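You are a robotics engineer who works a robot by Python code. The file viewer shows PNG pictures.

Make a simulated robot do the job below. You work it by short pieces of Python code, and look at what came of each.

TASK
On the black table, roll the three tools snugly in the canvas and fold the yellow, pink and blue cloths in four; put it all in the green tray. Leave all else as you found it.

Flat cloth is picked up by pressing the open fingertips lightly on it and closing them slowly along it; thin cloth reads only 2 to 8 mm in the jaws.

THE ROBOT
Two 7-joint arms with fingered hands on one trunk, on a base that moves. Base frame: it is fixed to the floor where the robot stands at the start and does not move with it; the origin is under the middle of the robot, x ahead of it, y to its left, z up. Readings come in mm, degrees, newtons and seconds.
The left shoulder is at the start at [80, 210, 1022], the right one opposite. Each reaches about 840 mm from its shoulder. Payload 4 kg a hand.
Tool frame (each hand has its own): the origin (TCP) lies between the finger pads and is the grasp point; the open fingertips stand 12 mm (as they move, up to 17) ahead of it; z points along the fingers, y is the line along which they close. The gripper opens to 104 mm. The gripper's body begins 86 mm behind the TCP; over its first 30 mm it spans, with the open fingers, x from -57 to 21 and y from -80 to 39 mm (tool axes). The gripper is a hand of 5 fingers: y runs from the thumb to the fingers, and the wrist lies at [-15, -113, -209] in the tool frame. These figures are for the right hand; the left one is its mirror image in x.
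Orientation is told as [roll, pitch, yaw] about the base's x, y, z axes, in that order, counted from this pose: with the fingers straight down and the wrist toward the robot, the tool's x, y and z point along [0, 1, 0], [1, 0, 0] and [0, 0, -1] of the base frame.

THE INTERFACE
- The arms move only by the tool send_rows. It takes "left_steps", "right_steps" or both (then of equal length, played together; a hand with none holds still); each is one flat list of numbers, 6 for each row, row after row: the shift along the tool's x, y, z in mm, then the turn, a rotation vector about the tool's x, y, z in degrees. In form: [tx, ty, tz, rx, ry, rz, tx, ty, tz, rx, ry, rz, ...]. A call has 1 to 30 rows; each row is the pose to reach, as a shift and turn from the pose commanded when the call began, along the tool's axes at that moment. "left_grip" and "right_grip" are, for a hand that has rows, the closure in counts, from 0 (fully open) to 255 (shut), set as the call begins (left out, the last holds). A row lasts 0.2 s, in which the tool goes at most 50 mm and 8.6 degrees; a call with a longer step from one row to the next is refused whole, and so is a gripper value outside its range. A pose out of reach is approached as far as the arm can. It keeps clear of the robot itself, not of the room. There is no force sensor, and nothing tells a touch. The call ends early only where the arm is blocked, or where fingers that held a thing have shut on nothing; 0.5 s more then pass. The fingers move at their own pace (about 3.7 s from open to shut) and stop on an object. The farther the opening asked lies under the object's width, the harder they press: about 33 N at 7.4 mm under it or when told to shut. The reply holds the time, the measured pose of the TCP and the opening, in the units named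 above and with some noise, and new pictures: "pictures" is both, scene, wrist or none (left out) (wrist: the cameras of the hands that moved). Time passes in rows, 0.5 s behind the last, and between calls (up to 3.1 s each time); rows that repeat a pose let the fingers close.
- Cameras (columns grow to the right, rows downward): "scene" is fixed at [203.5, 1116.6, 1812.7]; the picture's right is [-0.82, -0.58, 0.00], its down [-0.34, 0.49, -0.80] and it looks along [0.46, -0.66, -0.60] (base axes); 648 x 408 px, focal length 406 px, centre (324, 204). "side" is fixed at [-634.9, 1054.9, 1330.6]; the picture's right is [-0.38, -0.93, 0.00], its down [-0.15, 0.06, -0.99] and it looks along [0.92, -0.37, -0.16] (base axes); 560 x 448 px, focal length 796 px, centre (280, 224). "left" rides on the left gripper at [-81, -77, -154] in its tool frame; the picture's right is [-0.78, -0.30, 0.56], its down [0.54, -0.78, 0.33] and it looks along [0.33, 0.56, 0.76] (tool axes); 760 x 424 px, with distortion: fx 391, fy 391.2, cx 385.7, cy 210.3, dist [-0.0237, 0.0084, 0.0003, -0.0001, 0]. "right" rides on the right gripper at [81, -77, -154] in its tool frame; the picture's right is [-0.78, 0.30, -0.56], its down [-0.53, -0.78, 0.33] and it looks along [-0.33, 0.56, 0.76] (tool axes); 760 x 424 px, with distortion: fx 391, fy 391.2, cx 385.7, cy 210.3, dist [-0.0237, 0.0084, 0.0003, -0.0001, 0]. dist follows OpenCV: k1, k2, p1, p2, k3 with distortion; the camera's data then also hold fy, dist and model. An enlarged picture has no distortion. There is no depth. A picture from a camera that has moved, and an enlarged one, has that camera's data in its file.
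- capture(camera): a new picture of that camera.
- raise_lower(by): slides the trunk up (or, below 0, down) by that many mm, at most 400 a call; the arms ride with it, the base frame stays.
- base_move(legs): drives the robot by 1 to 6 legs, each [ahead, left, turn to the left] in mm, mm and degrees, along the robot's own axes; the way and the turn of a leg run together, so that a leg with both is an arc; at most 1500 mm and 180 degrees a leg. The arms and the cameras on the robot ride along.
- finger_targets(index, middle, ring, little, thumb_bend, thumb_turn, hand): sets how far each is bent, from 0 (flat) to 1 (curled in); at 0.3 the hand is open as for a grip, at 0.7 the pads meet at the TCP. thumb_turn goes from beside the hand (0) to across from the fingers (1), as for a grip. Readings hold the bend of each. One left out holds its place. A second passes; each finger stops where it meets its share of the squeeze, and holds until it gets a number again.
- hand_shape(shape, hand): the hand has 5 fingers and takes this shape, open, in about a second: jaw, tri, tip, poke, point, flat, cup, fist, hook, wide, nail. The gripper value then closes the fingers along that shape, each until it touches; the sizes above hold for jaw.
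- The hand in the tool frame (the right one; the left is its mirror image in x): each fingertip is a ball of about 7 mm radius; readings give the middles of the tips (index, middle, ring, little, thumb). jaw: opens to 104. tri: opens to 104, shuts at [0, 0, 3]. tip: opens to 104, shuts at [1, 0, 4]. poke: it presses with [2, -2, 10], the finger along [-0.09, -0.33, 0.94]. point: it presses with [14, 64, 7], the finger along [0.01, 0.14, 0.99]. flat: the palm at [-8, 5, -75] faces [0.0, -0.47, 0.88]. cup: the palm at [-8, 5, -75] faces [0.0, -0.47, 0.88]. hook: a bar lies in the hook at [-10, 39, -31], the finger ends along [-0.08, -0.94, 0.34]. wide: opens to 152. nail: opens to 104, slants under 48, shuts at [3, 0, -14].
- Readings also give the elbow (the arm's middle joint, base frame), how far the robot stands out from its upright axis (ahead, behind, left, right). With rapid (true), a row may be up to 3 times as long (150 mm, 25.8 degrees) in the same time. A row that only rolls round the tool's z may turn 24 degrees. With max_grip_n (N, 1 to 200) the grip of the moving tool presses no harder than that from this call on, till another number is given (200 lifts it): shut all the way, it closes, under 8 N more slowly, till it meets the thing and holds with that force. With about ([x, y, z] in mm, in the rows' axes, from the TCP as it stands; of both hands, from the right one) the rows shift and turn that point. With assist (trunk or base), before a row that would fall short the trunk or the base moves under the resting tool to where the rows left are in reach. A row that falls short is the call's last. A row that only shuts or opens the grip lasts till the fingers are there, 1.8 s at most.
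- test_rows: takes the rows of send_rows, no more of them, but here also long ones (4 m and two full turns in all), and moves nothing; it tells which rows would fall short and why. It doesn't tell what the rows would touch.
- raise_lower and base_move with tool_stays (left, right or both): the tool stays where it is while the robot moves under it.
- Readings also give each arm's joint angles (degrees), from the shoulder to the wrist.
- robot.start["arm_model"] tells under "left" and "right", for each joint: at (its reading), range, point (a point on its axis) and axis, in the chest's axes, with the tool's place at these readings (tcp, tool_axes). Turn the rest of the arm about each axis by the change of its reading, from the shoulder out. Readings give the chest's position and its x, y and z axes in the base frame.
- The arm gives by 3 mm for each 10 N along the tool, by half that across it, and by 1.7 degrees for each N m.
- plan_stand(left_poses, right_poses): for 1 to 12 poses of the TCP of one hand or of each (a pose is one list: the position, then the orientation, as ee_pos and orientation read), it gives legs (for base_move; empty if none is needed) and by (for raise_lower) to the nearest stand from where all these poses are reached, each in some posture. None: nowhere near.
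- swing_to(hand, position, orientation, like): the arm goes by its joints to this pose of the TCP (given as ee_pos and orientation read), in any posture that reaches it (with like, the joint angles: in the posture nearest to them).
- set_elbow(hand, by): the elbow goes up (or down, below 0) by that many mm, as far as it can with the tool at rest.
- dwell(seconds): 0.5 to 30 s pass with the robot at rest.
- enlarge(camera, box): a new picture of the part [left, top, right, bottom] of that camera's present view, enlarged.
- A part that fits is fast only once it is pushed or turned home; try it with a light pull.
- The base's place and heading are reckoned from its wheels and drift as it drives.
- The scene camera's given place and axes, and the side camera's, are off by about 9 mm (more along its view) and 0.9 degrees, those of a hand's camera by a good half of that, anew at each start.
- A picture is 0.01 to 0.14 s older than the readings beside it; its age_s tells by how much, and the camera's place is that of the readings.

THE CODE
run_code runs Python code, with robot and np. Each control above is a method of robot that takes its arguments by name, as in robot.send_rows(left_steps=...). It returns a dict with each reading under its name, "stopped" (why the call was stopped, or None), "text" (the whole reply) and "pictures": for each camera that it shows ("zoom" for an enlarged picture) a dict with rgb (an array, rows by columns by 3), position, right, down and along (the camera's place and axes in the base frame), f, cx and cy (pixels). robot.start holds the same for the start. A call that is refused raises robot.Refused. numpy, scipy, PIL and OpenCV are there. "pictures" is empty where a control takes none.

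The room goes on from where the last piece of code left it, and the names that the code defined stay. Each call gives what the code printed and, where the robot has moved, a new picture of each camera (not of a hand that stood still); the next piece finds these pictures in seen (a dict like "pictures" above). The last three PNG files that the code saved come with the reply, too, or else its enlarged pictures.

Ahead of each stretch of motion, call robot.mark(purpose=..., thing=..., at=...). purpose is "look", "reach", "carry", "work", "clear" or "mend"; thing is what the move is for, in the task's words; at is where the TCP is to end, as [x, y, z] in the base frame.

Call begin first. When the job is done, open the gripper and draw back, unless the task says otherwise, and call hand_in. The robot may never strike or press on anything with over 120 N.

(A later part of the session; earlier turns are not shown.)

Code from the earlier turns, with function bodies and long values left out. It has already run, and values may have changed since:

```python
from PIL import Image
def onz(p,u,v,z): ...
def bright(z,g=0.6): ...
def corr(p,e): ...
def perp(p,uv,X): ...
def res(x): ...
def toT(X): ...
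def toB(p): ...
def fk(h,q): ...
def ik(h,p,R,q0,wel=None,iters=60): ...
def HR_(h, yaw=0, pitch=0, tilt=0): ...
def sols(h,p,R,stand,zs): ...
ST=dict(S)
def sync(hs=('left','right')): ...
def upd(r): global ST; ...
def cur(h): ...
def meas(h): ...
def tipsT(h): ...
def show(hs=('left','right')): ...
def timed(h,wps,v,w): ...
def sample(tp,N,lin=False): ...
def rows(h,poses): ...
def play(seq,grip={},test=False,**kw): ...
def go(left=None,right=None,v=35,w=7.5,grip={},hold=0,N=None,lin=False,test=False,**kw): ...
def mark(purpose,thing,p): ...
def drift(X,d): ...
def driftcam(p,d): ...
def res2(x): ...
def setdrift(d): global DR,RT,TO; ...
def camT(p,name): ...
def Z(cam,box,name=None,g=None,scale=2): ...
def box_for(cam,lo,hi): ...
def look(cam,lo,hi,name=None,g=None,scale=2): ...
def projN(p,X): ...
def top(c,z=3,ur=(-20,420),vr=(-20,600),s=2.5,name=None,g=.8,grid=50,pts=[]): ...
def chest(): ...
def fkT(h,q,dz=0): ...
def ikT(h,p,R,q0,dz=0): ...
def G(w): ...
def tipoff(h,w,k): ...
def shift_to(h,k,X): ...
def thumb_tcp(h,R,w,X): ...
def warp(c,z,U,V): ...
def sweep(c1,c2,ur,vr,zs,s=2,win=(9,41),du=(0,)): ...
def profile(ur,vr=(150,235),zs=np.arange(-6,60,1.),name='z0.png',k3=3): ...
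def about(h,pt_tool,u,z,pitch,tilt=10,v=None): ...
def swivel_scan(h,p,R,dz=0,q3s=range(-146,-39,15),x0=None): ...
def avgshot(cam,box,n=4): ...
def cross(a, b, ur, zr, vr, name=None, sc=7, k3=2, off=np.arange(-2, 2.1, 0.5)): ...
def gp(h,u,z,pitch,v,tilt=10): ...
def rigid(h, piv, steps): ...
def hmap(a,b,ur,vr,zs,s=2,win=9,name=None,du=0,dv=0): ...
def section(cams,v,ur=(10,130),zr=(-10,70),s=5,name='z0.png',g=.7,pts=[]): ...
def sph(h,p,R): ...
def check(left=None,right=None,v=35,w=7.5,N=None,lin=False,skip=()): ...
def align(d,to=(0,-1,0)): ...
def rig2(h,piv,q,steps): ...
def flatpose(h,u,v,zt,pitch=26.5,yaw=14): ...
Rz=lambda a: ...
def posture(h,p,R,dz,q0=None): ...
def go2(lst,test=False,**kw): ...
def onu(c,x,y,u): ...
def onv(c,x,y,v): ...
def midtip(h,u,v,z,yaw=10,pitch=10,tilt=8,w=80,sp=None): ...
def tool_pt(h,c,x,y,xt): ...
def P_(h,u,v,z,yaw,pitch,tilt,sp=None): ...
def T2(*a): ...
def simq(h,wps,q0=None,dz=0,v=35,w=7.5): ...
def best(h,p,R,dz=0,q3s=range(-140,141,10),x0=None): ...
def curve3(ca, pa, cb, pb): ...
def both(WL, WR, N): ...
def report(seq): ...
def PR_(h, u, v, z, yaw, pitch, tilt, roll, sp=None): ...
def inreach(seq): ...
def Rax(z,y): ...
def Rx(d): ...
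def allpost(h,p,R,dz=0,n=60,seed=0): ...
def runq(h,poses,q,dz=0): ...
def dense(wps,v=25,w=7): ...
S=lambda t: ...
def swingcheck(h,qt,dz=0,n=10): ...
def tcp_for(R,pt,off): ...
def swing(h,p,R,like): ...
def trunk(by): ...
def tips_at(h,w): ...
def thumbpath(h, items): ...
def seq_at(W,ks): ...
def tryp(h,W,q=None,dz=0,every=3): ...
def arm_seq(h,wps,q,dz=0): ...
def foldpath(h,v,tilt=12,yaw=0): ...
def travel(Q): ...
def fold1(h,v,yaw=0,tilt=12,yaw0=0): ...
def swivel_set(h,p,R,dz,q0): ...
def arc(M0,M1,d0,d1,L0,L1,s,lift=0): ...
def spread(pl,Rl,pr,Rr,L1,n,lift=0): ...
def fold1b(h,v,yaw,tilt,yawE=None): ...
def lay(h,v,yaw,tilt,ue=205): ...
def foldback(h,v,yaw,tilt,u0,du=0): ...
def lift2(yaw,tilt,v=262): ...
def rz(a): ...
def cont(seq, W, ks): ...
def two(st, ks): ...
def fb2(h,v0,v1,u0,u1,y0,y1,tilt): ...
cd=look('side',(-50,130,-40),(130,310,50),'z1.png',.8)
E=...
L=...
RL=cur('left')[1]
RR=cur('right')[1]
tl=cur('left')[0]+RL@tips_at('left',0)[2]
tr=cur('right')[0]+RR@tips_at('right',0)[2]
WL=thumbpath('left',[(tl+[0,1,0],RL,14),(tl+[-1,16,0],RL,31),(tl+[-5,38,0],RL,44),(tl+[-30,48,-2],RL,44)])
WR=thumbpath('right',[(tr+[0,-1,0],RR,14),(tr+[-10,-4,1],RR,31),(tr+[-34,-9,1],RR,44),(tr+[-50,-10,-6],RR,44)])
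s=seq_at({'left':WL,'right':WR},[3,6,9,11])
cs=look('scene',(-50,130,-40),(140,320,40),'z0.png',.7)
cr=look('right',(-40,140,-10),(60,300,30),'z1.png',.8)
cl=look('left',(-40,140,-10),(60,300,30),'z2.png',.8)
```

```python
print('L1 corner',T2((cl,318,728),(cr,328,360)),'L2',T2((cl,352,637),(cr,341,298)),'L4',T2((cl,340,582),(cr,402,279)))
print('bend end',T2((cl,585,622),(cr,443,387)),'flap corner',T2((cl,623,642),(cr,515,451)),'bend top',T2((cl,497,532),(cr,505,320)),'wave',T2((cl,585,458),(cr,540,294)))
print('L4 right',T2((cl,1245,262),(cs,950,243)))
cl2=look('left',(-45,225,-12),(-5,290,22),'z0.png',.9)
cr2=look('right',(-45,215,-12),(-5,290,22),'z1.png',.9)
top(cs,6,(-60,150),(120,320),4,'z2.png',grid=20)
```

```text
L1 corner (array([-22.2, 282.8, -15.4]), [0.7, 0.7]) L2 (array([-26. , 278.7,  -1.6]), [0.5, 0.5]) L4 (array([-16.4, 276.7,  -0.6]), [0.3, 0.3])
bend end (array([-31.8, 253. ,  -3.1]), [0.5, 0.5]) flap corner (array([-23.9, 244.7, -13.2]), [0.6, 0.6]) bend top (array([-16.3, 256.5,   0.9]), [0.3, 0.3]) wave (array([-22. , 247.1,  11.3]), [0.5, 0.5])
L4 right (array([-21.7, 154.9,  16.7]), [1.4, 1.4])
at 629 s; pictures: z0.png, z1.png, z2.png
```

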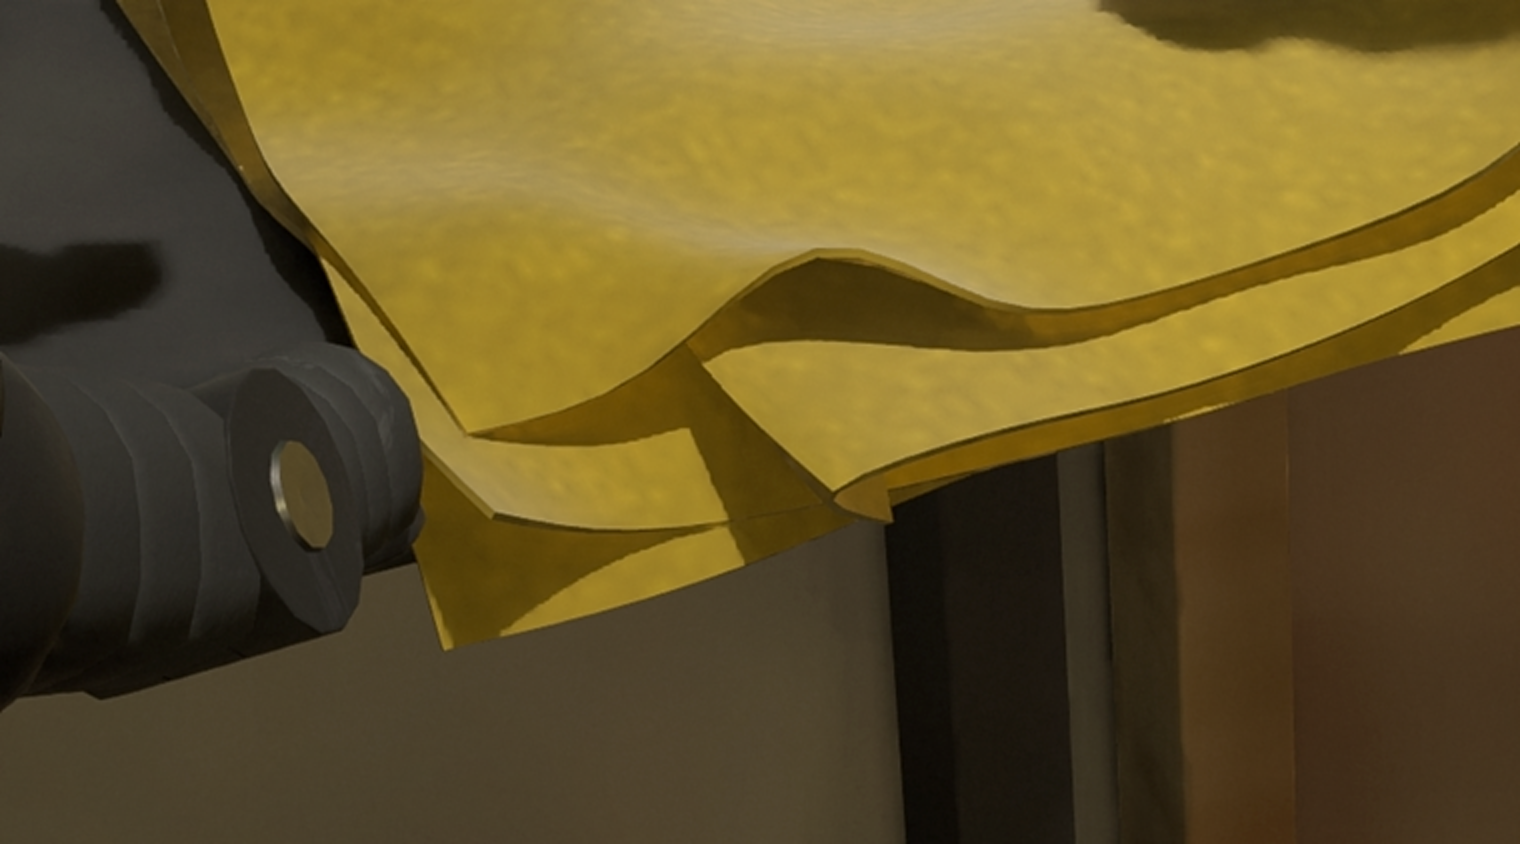

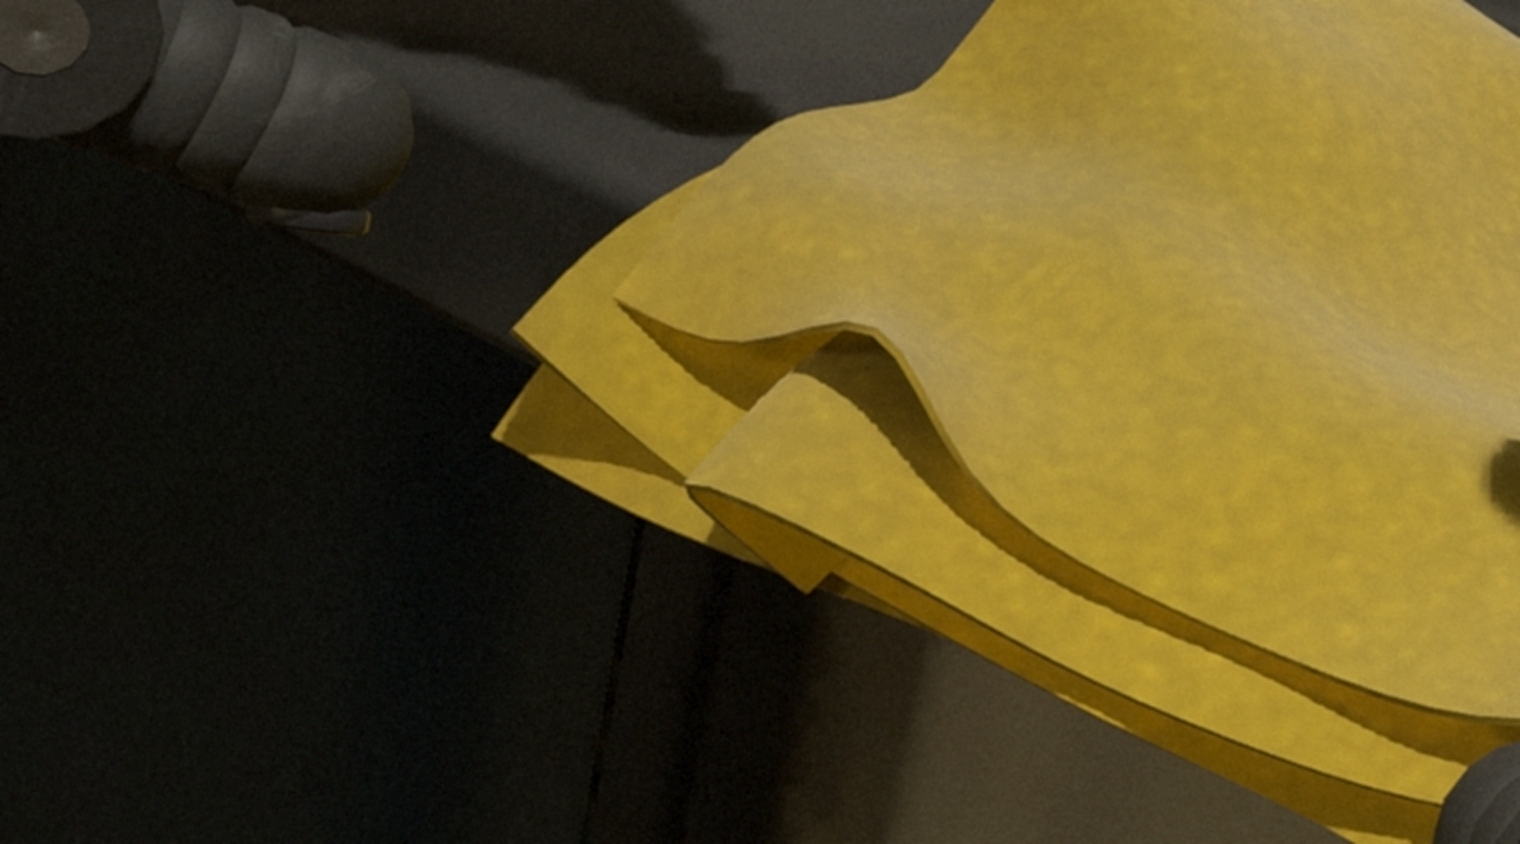

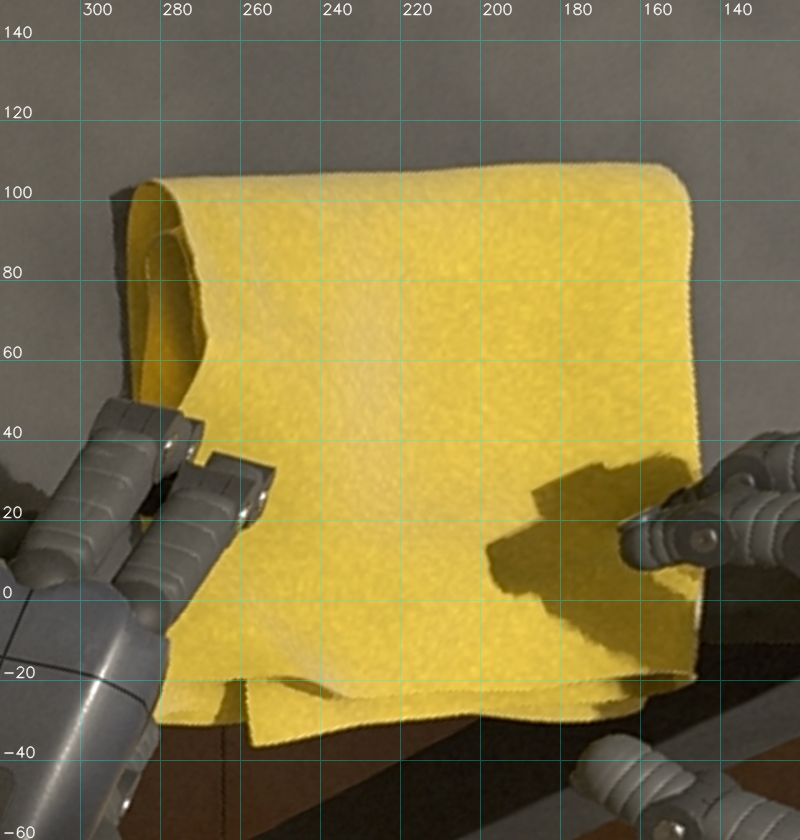

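```python
WR=thumbpath('right',[((-46,205,-10),RR,44),((-39,230,-15),RR,44),((-33.5,235,-10),RR,44),((-31,236,-3),RR,44)])
pl=cur('left')[0]
WL=[(pl+[-3,15,-4],RL),(pl+[-6,28,-8],RL),(pl+[-7,32,-10],RL),(pl+[-8,34,-11],RL)]
s=seq_at({'left':WL,'right':WR},[3,5,7,9]);report(s)
if inreach(s):
    mark('mend','yellow cloth',WR[-1][0]);play(s)
print(tipsT('right')[4])
cs=look('scene',(-50,190,-30),(40,300,30),'z0.png',.7)
cr2=look('right',(-45,215,-12),(-5,290,22),'z1.png',.9)
cl2=look('left',(-45,215,-15),(-5,290,22),'z2.png',.9)
```

```text
rows 9 span 93 119 {'ltable': (28, 7, 8), 'rtable': (15, 4, 8), 'hands': (73, 6, (12, 12))}
[-31.7 236.3  -3.7]
at 632 s; pictures: scene, right, left, side, z0.png, z1.png, z2.png
```

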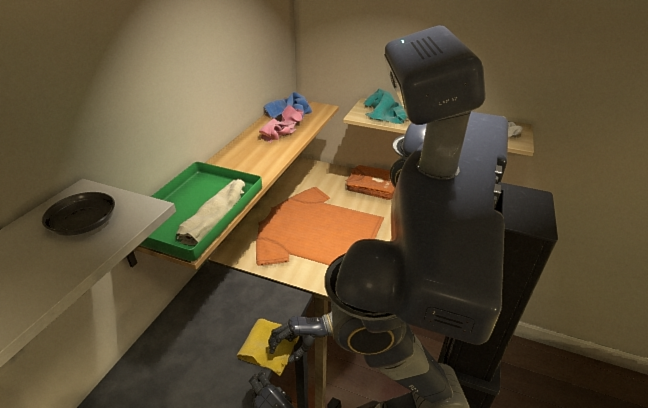

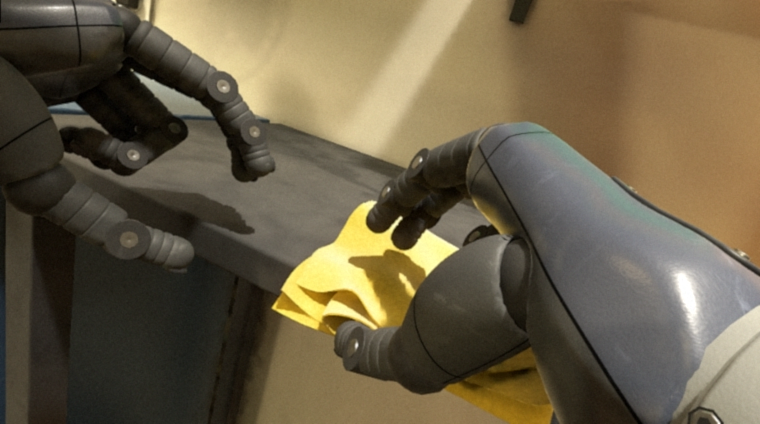

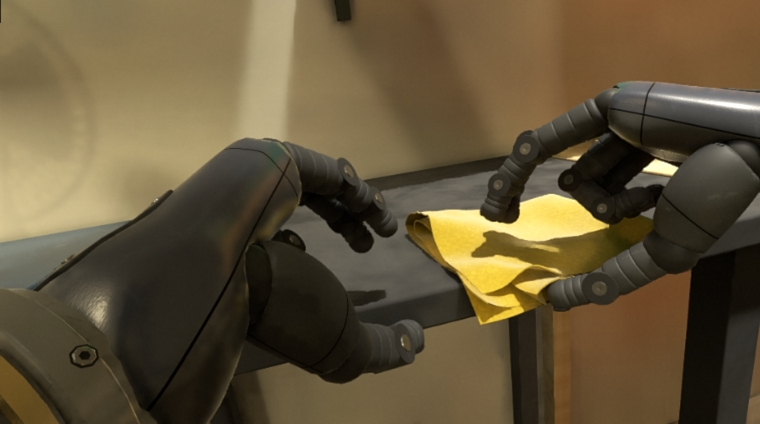

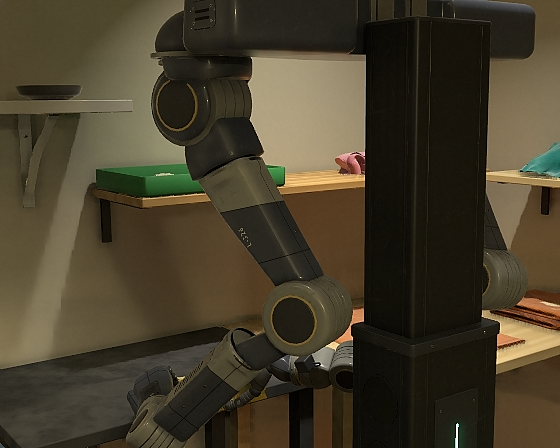

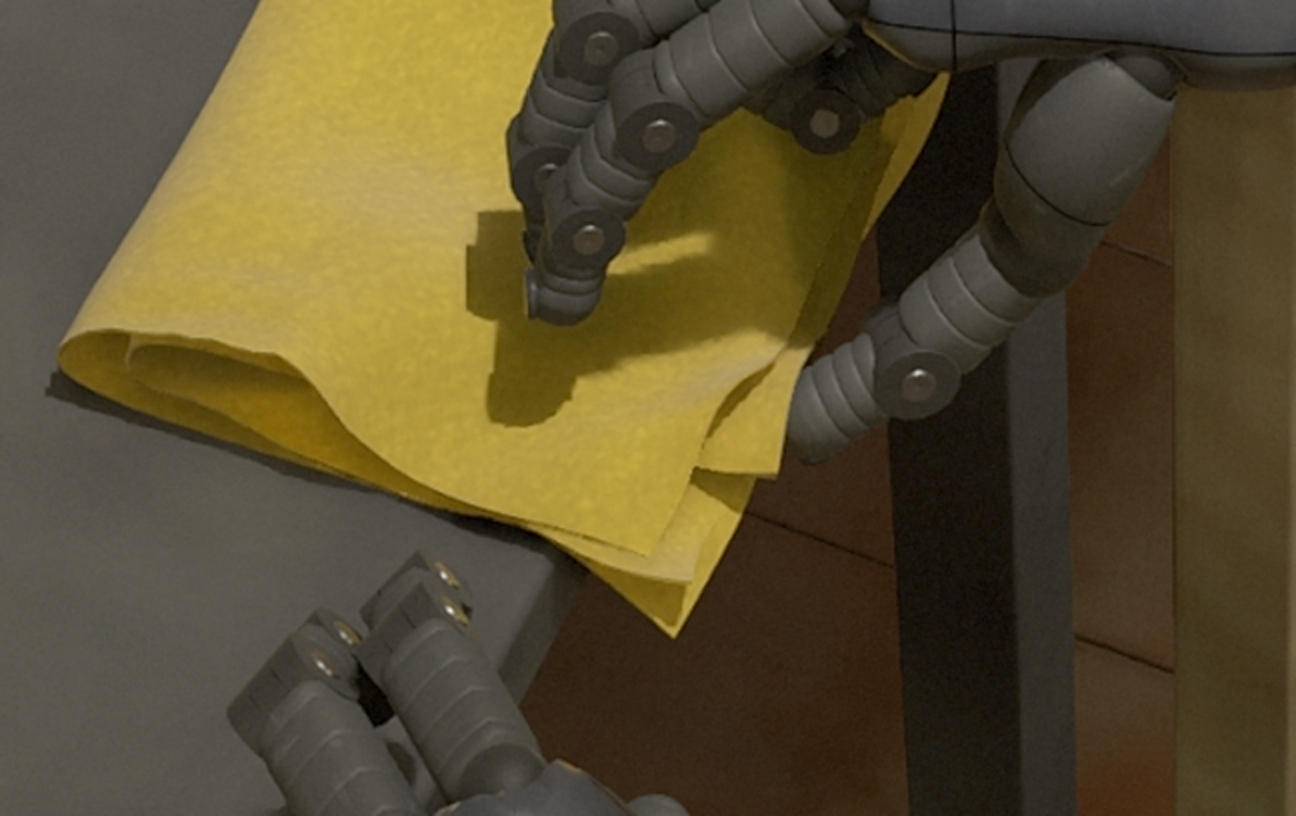

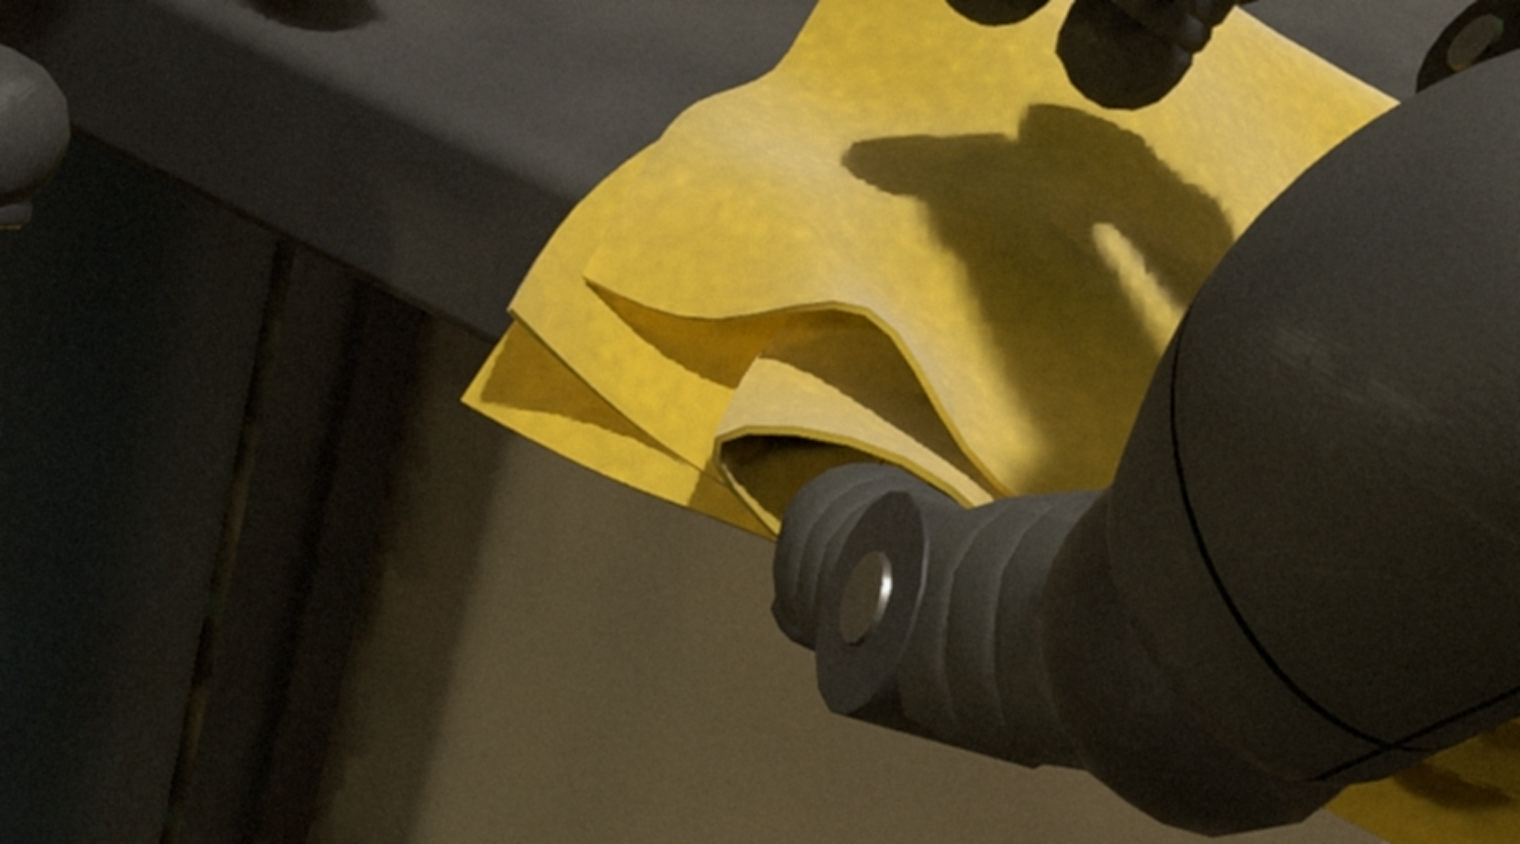

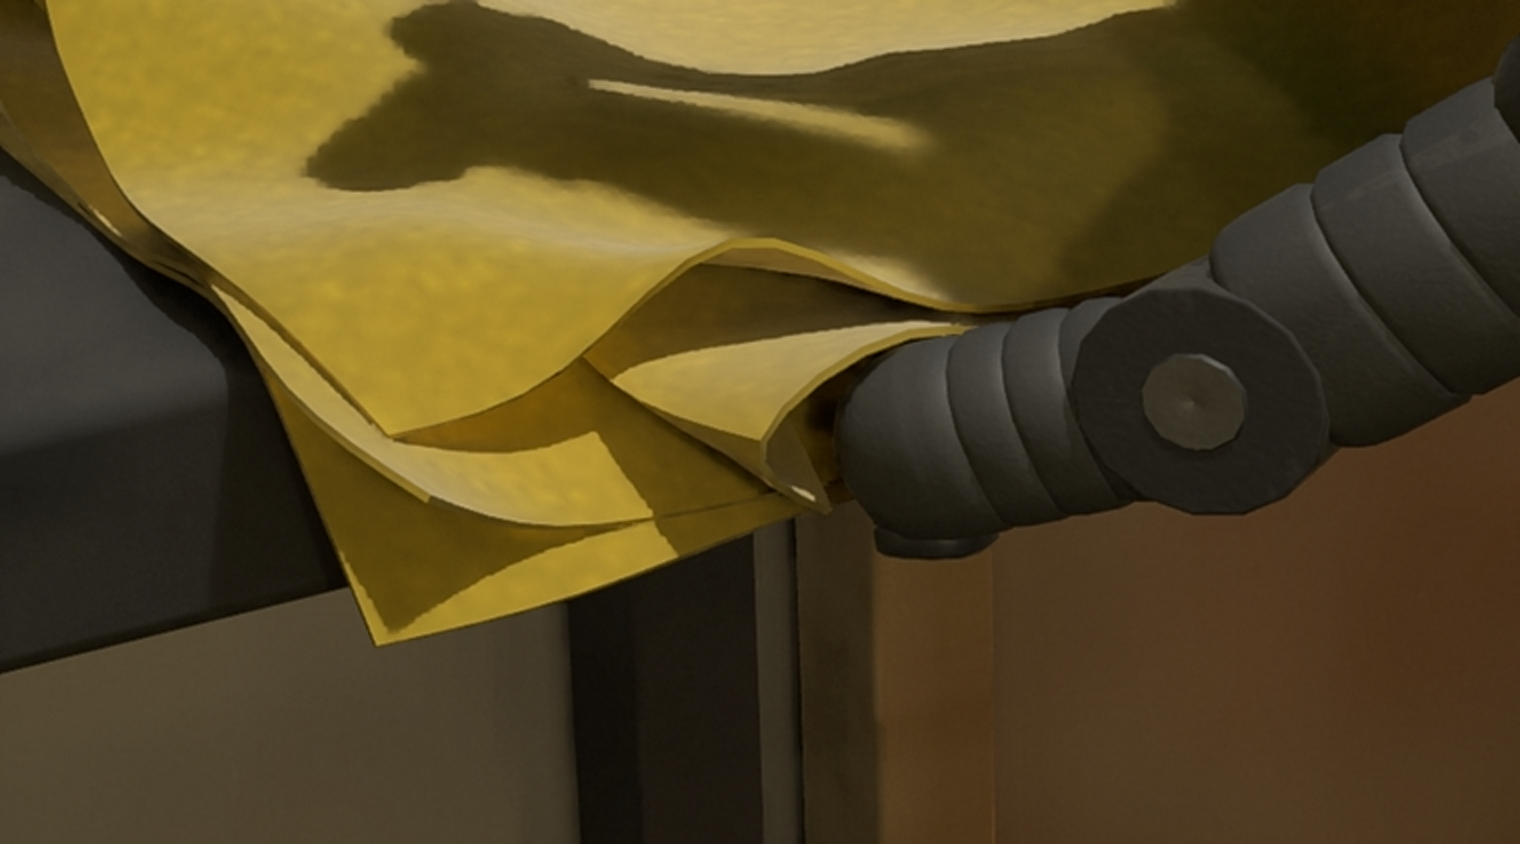

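```python
WR=thumbpath('right',[((-21,238,3),RR,44),((-18,252,6),RR,44),((-19,272,5),RR,44)])
s=seq_at({'right':WR},[2,4,7]);check(right=WR)
if inreach(s):
    mark('mend','yellow cloth',WR[-1][0]);play(s)
print(tipsT('right')[4])
cs=look('scene',(-50,190,-30),(40,310,30),'z0.png',.7)
cr2=look('right',(-45,225,-12),(-5,300,22),'z1.png',.9)
cl2=look('left',(-45,215,-15),(20,295,22),'z2.png',.9)
```

```text
rows 2 {'hands': (42, 1, (12, 12)), 'r table': (29, 1, 12)}
[-19.9 272.1   4.4]
at 633 s; pictures: scene, right, side, z0.png, z1.png, z2.png
```

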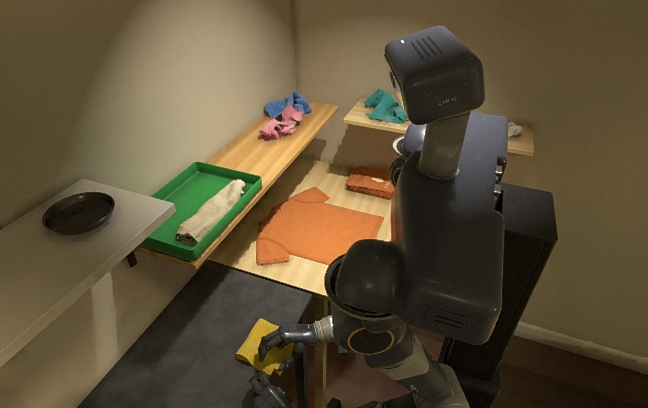

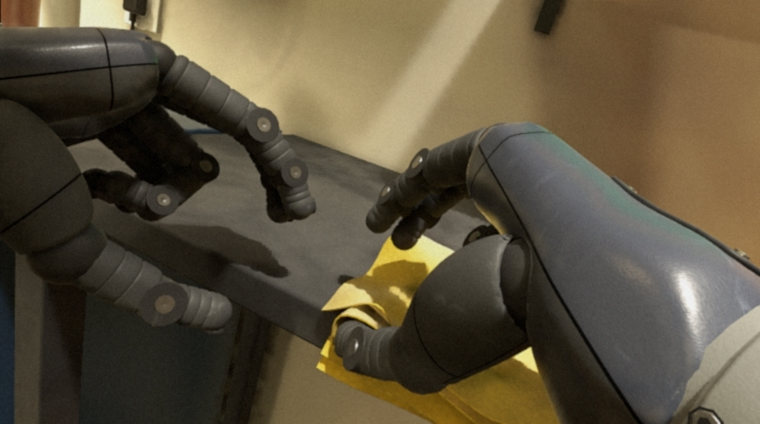

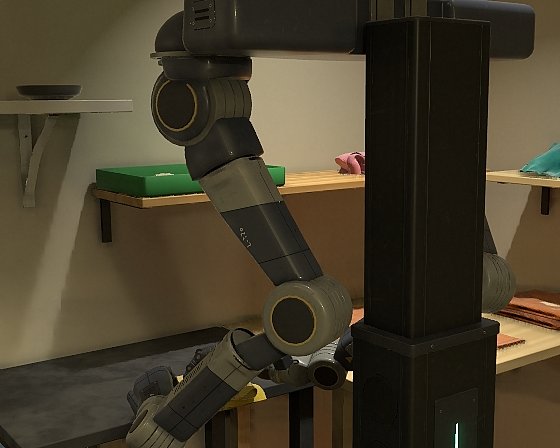

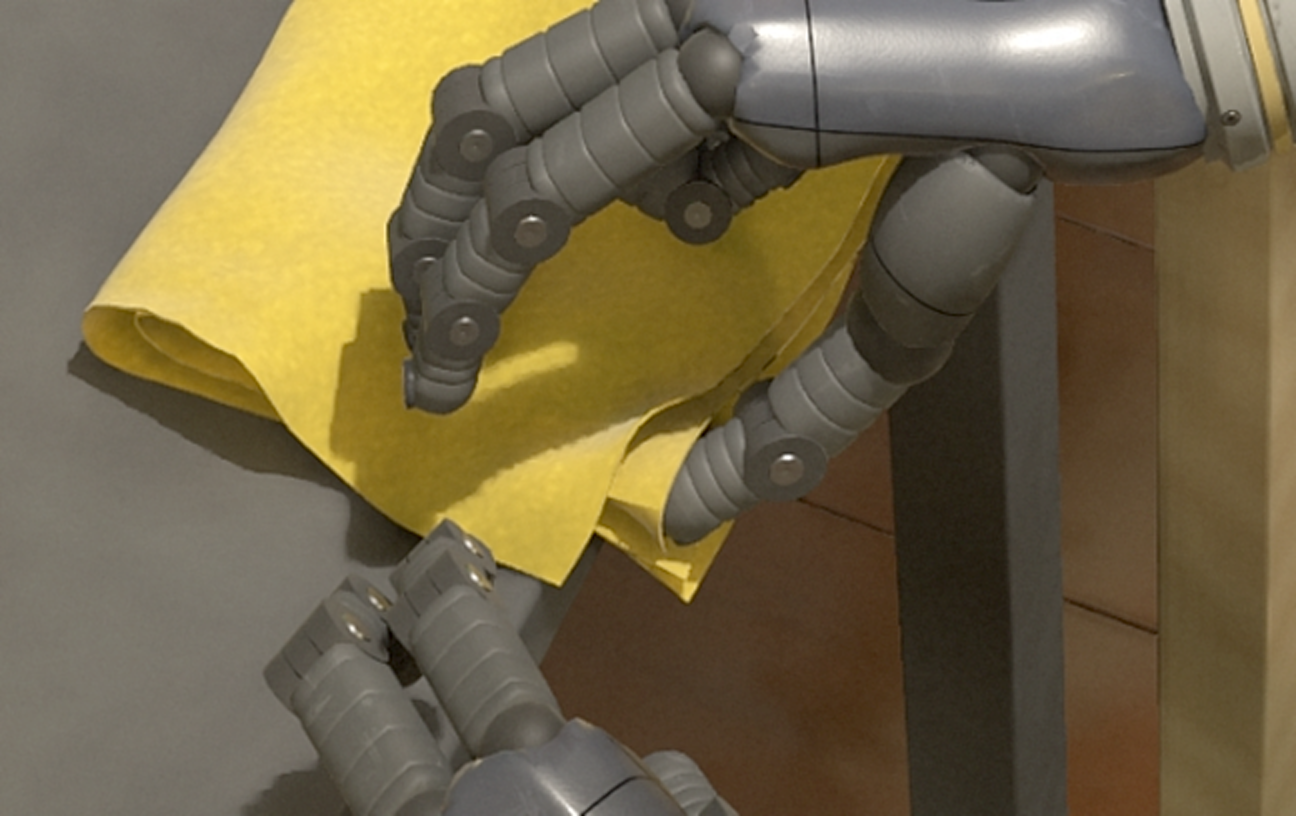

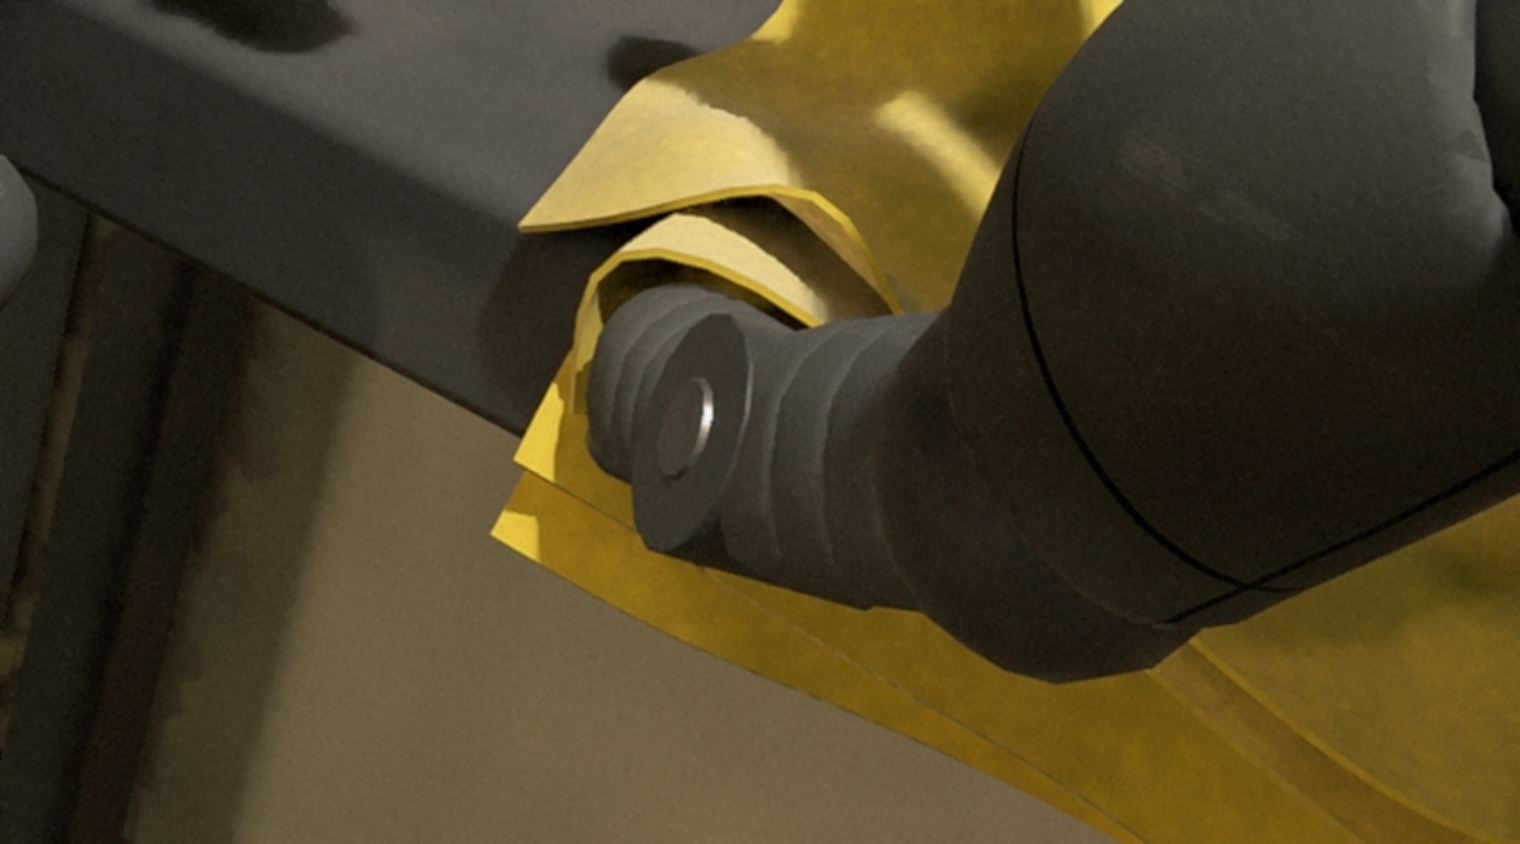

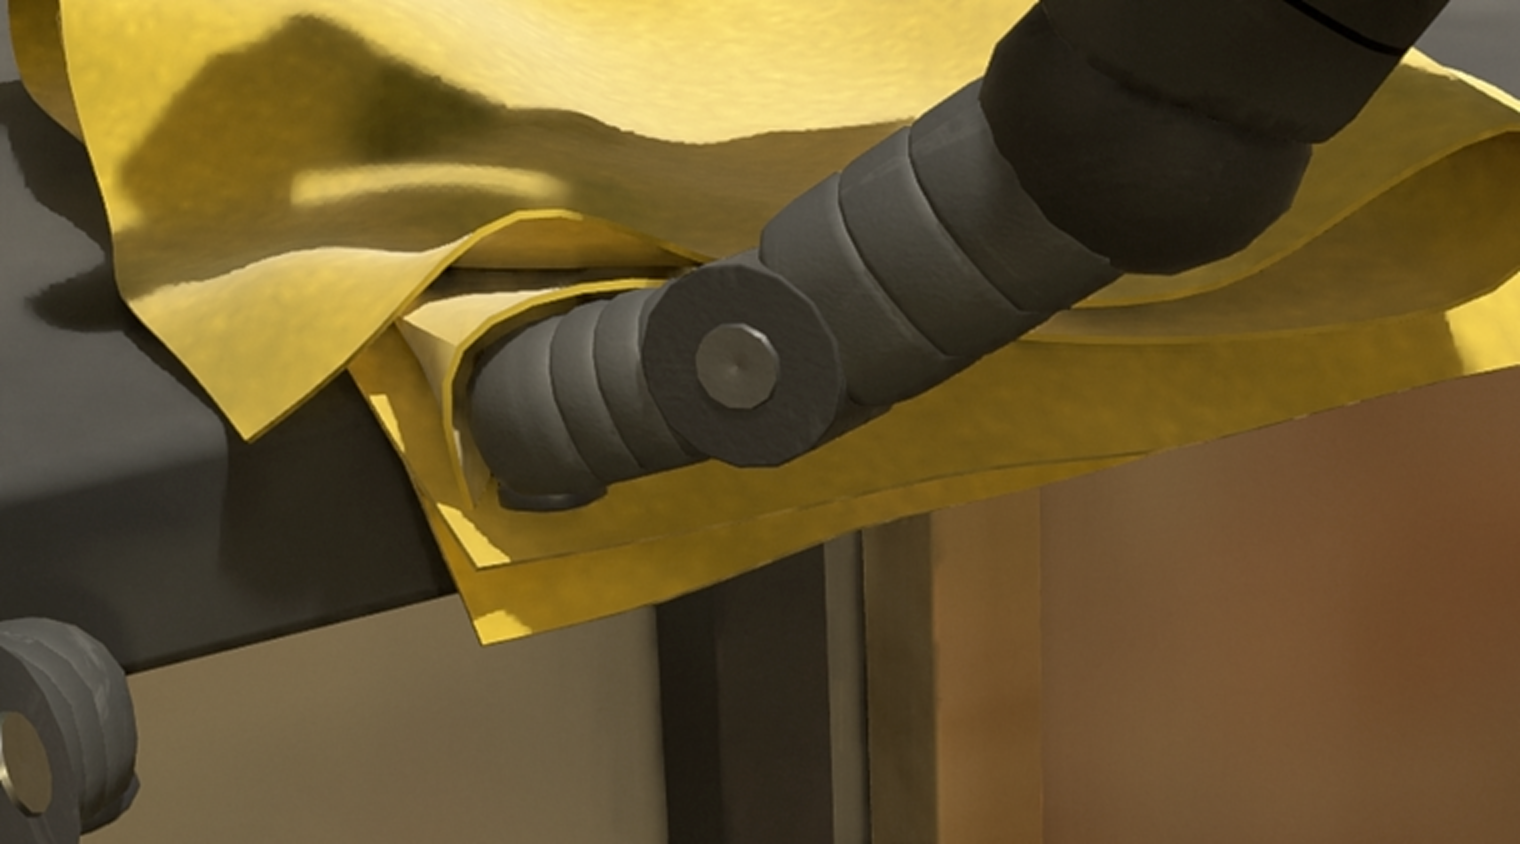

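```python
WR=thumbpath('right',[((-21,262,4),RR,44),((-25,248,2),RR,44)])
s=seq_at({'right':WR},[2,5])
mark('mend','yellow cloth',WR[-1][0]);play(s)
print(tipsT('right')[4])
cs=look('scene',(-50,130,-40),(140,320,40),'z0.png',.7)
cr2=look('right',(-45,225,-12),(-5,300,22),'z1.png',.9)
cl2=look('left',(-45,215,-15),(20,295,22),'z2.png',.9)
```

```text
[-25.6 248.    2. ]
at 635 s; pictures: scene, right, side, z0.png, z1.png, z2.png
```

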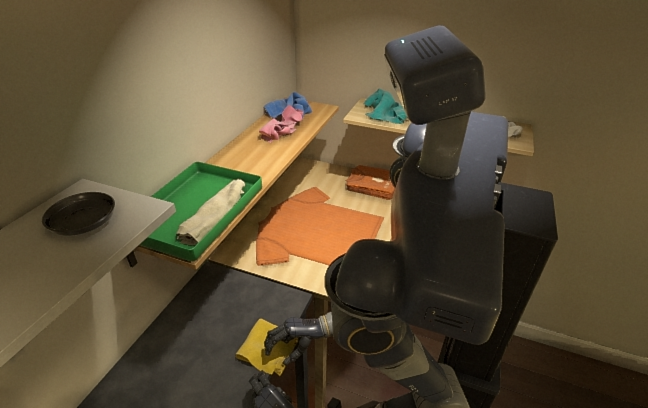

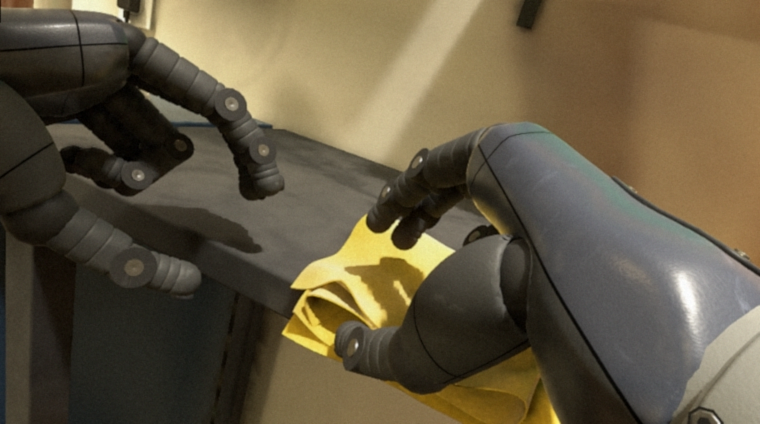

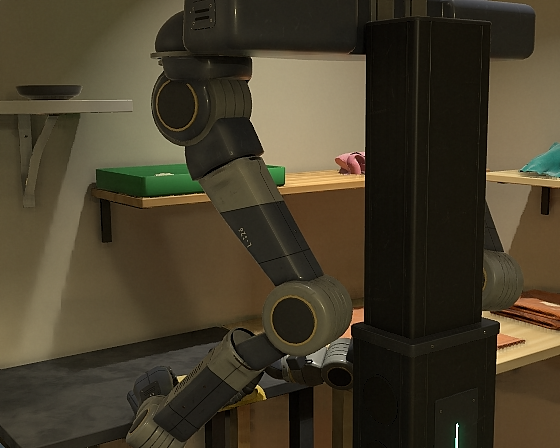

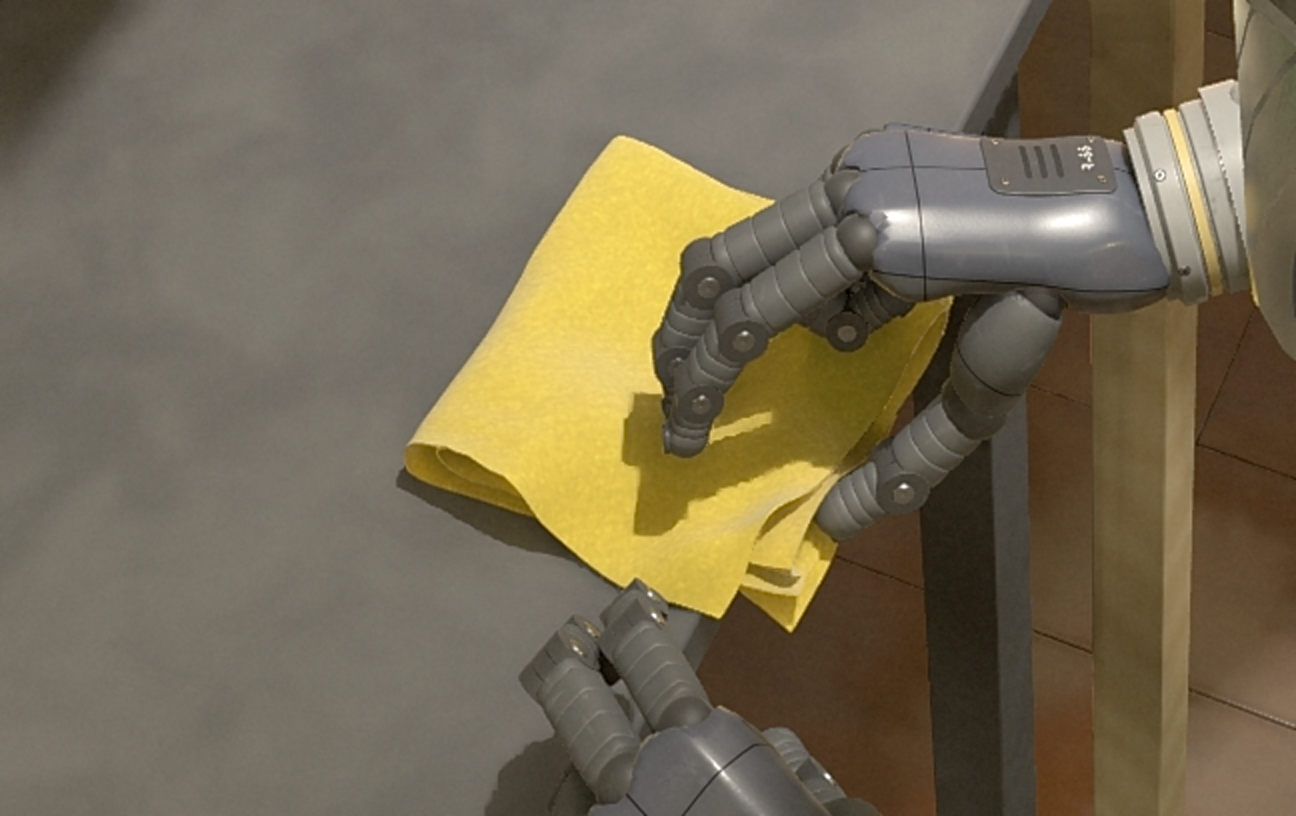

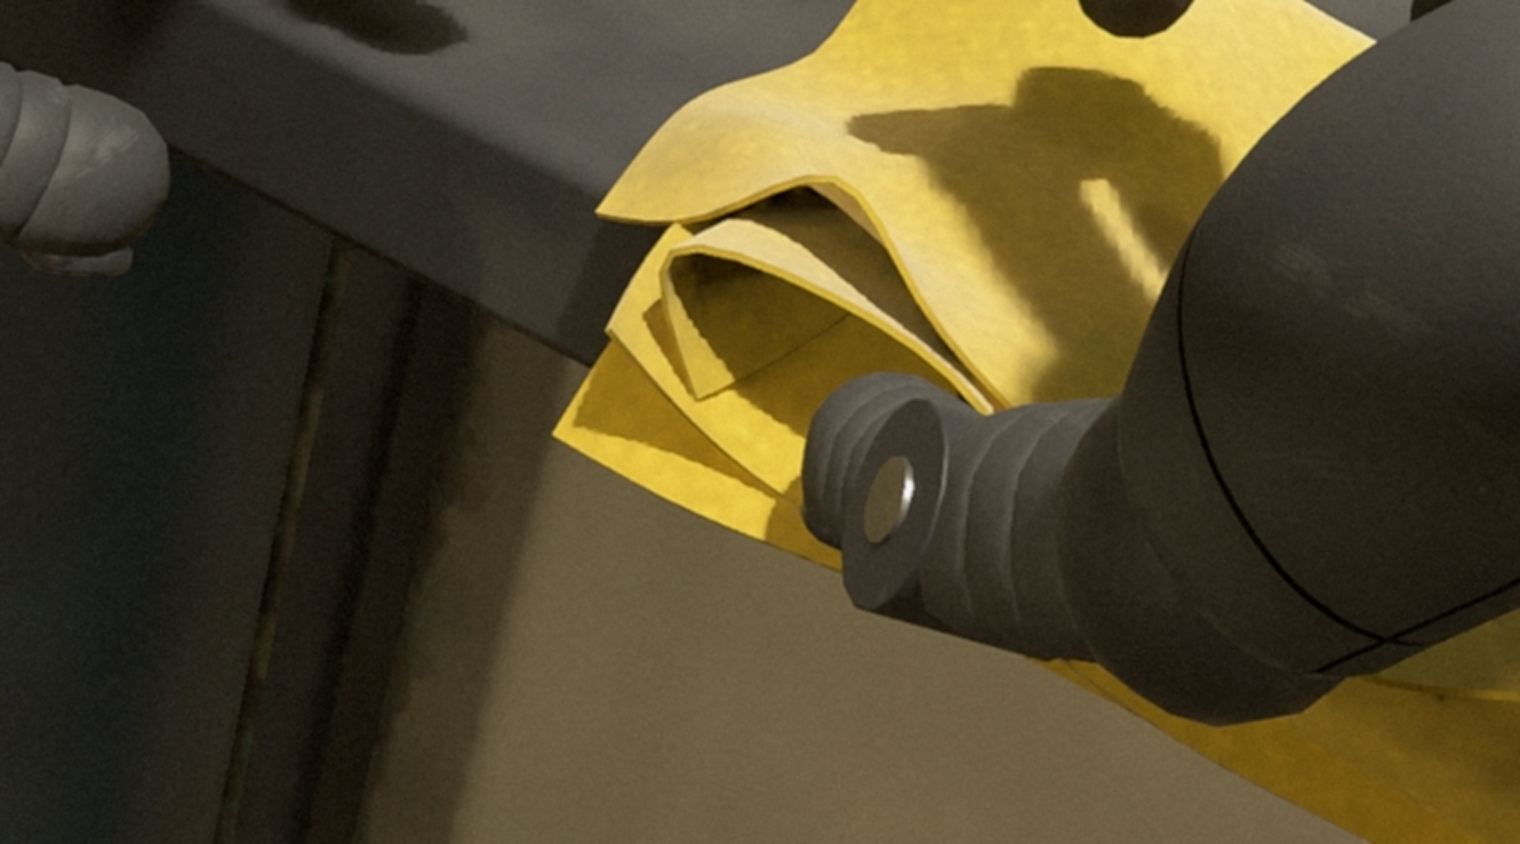

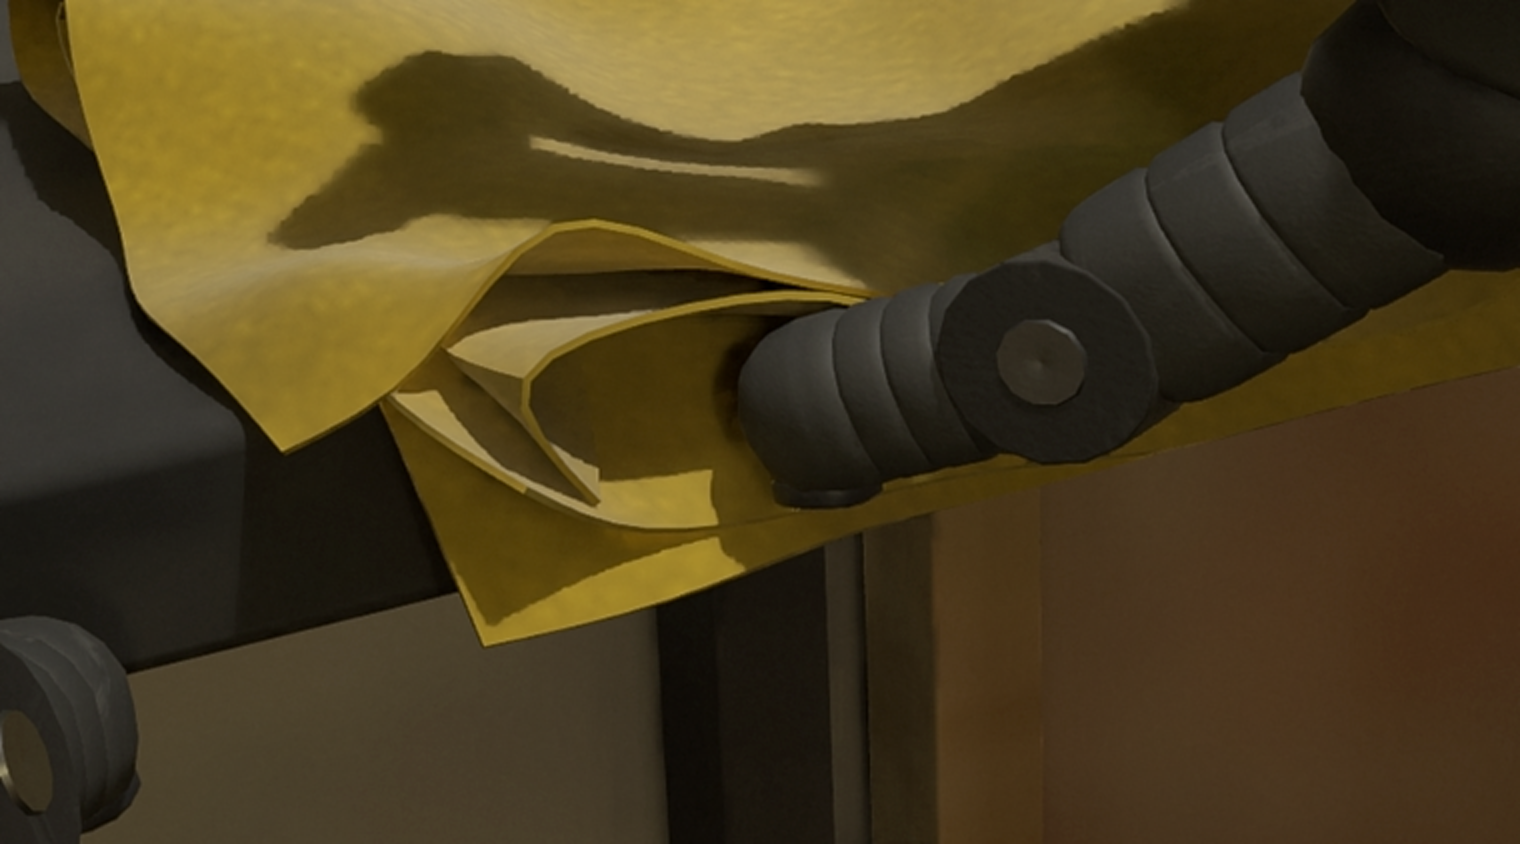

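```python
WR=thumbpath('right',[((-23,247,3),RR,27),((-20,246,4),RR,0),((-20,246,4),RR,0)])
s=seq_at({'right':WR},[3,8,9])
mark('mend','yellow cloth',WR[-1][0]);play(s,{'right':255},max_grip_n=12)
WR=thumbpath('right',[((-32,233,4),RR,0)])
play(seq_at({'right':WR},[4]))
print(tipsT('right'),ST['right_opening'])
cs=look('scene',(-50,130,-40),(140,320,40),'z0.png',.7)
top(cs,6,(-60,150),(120,320),4,'z1.png',grid=20)
cl2=look('left',(-45,180,-15),(20,295,22),'z2.png',.9)
```

```text
[[-29.9 243.6  13.9]
 [-18.2 228.2   6.1]
 [-48.5 173.9  42.4]
 [-45.9 161.1  40.4]
 [-33.6 234.    1.8]] 0.0
at 639 s; pictures: scene, right, side, z0.png, z1.png, z2.png
```

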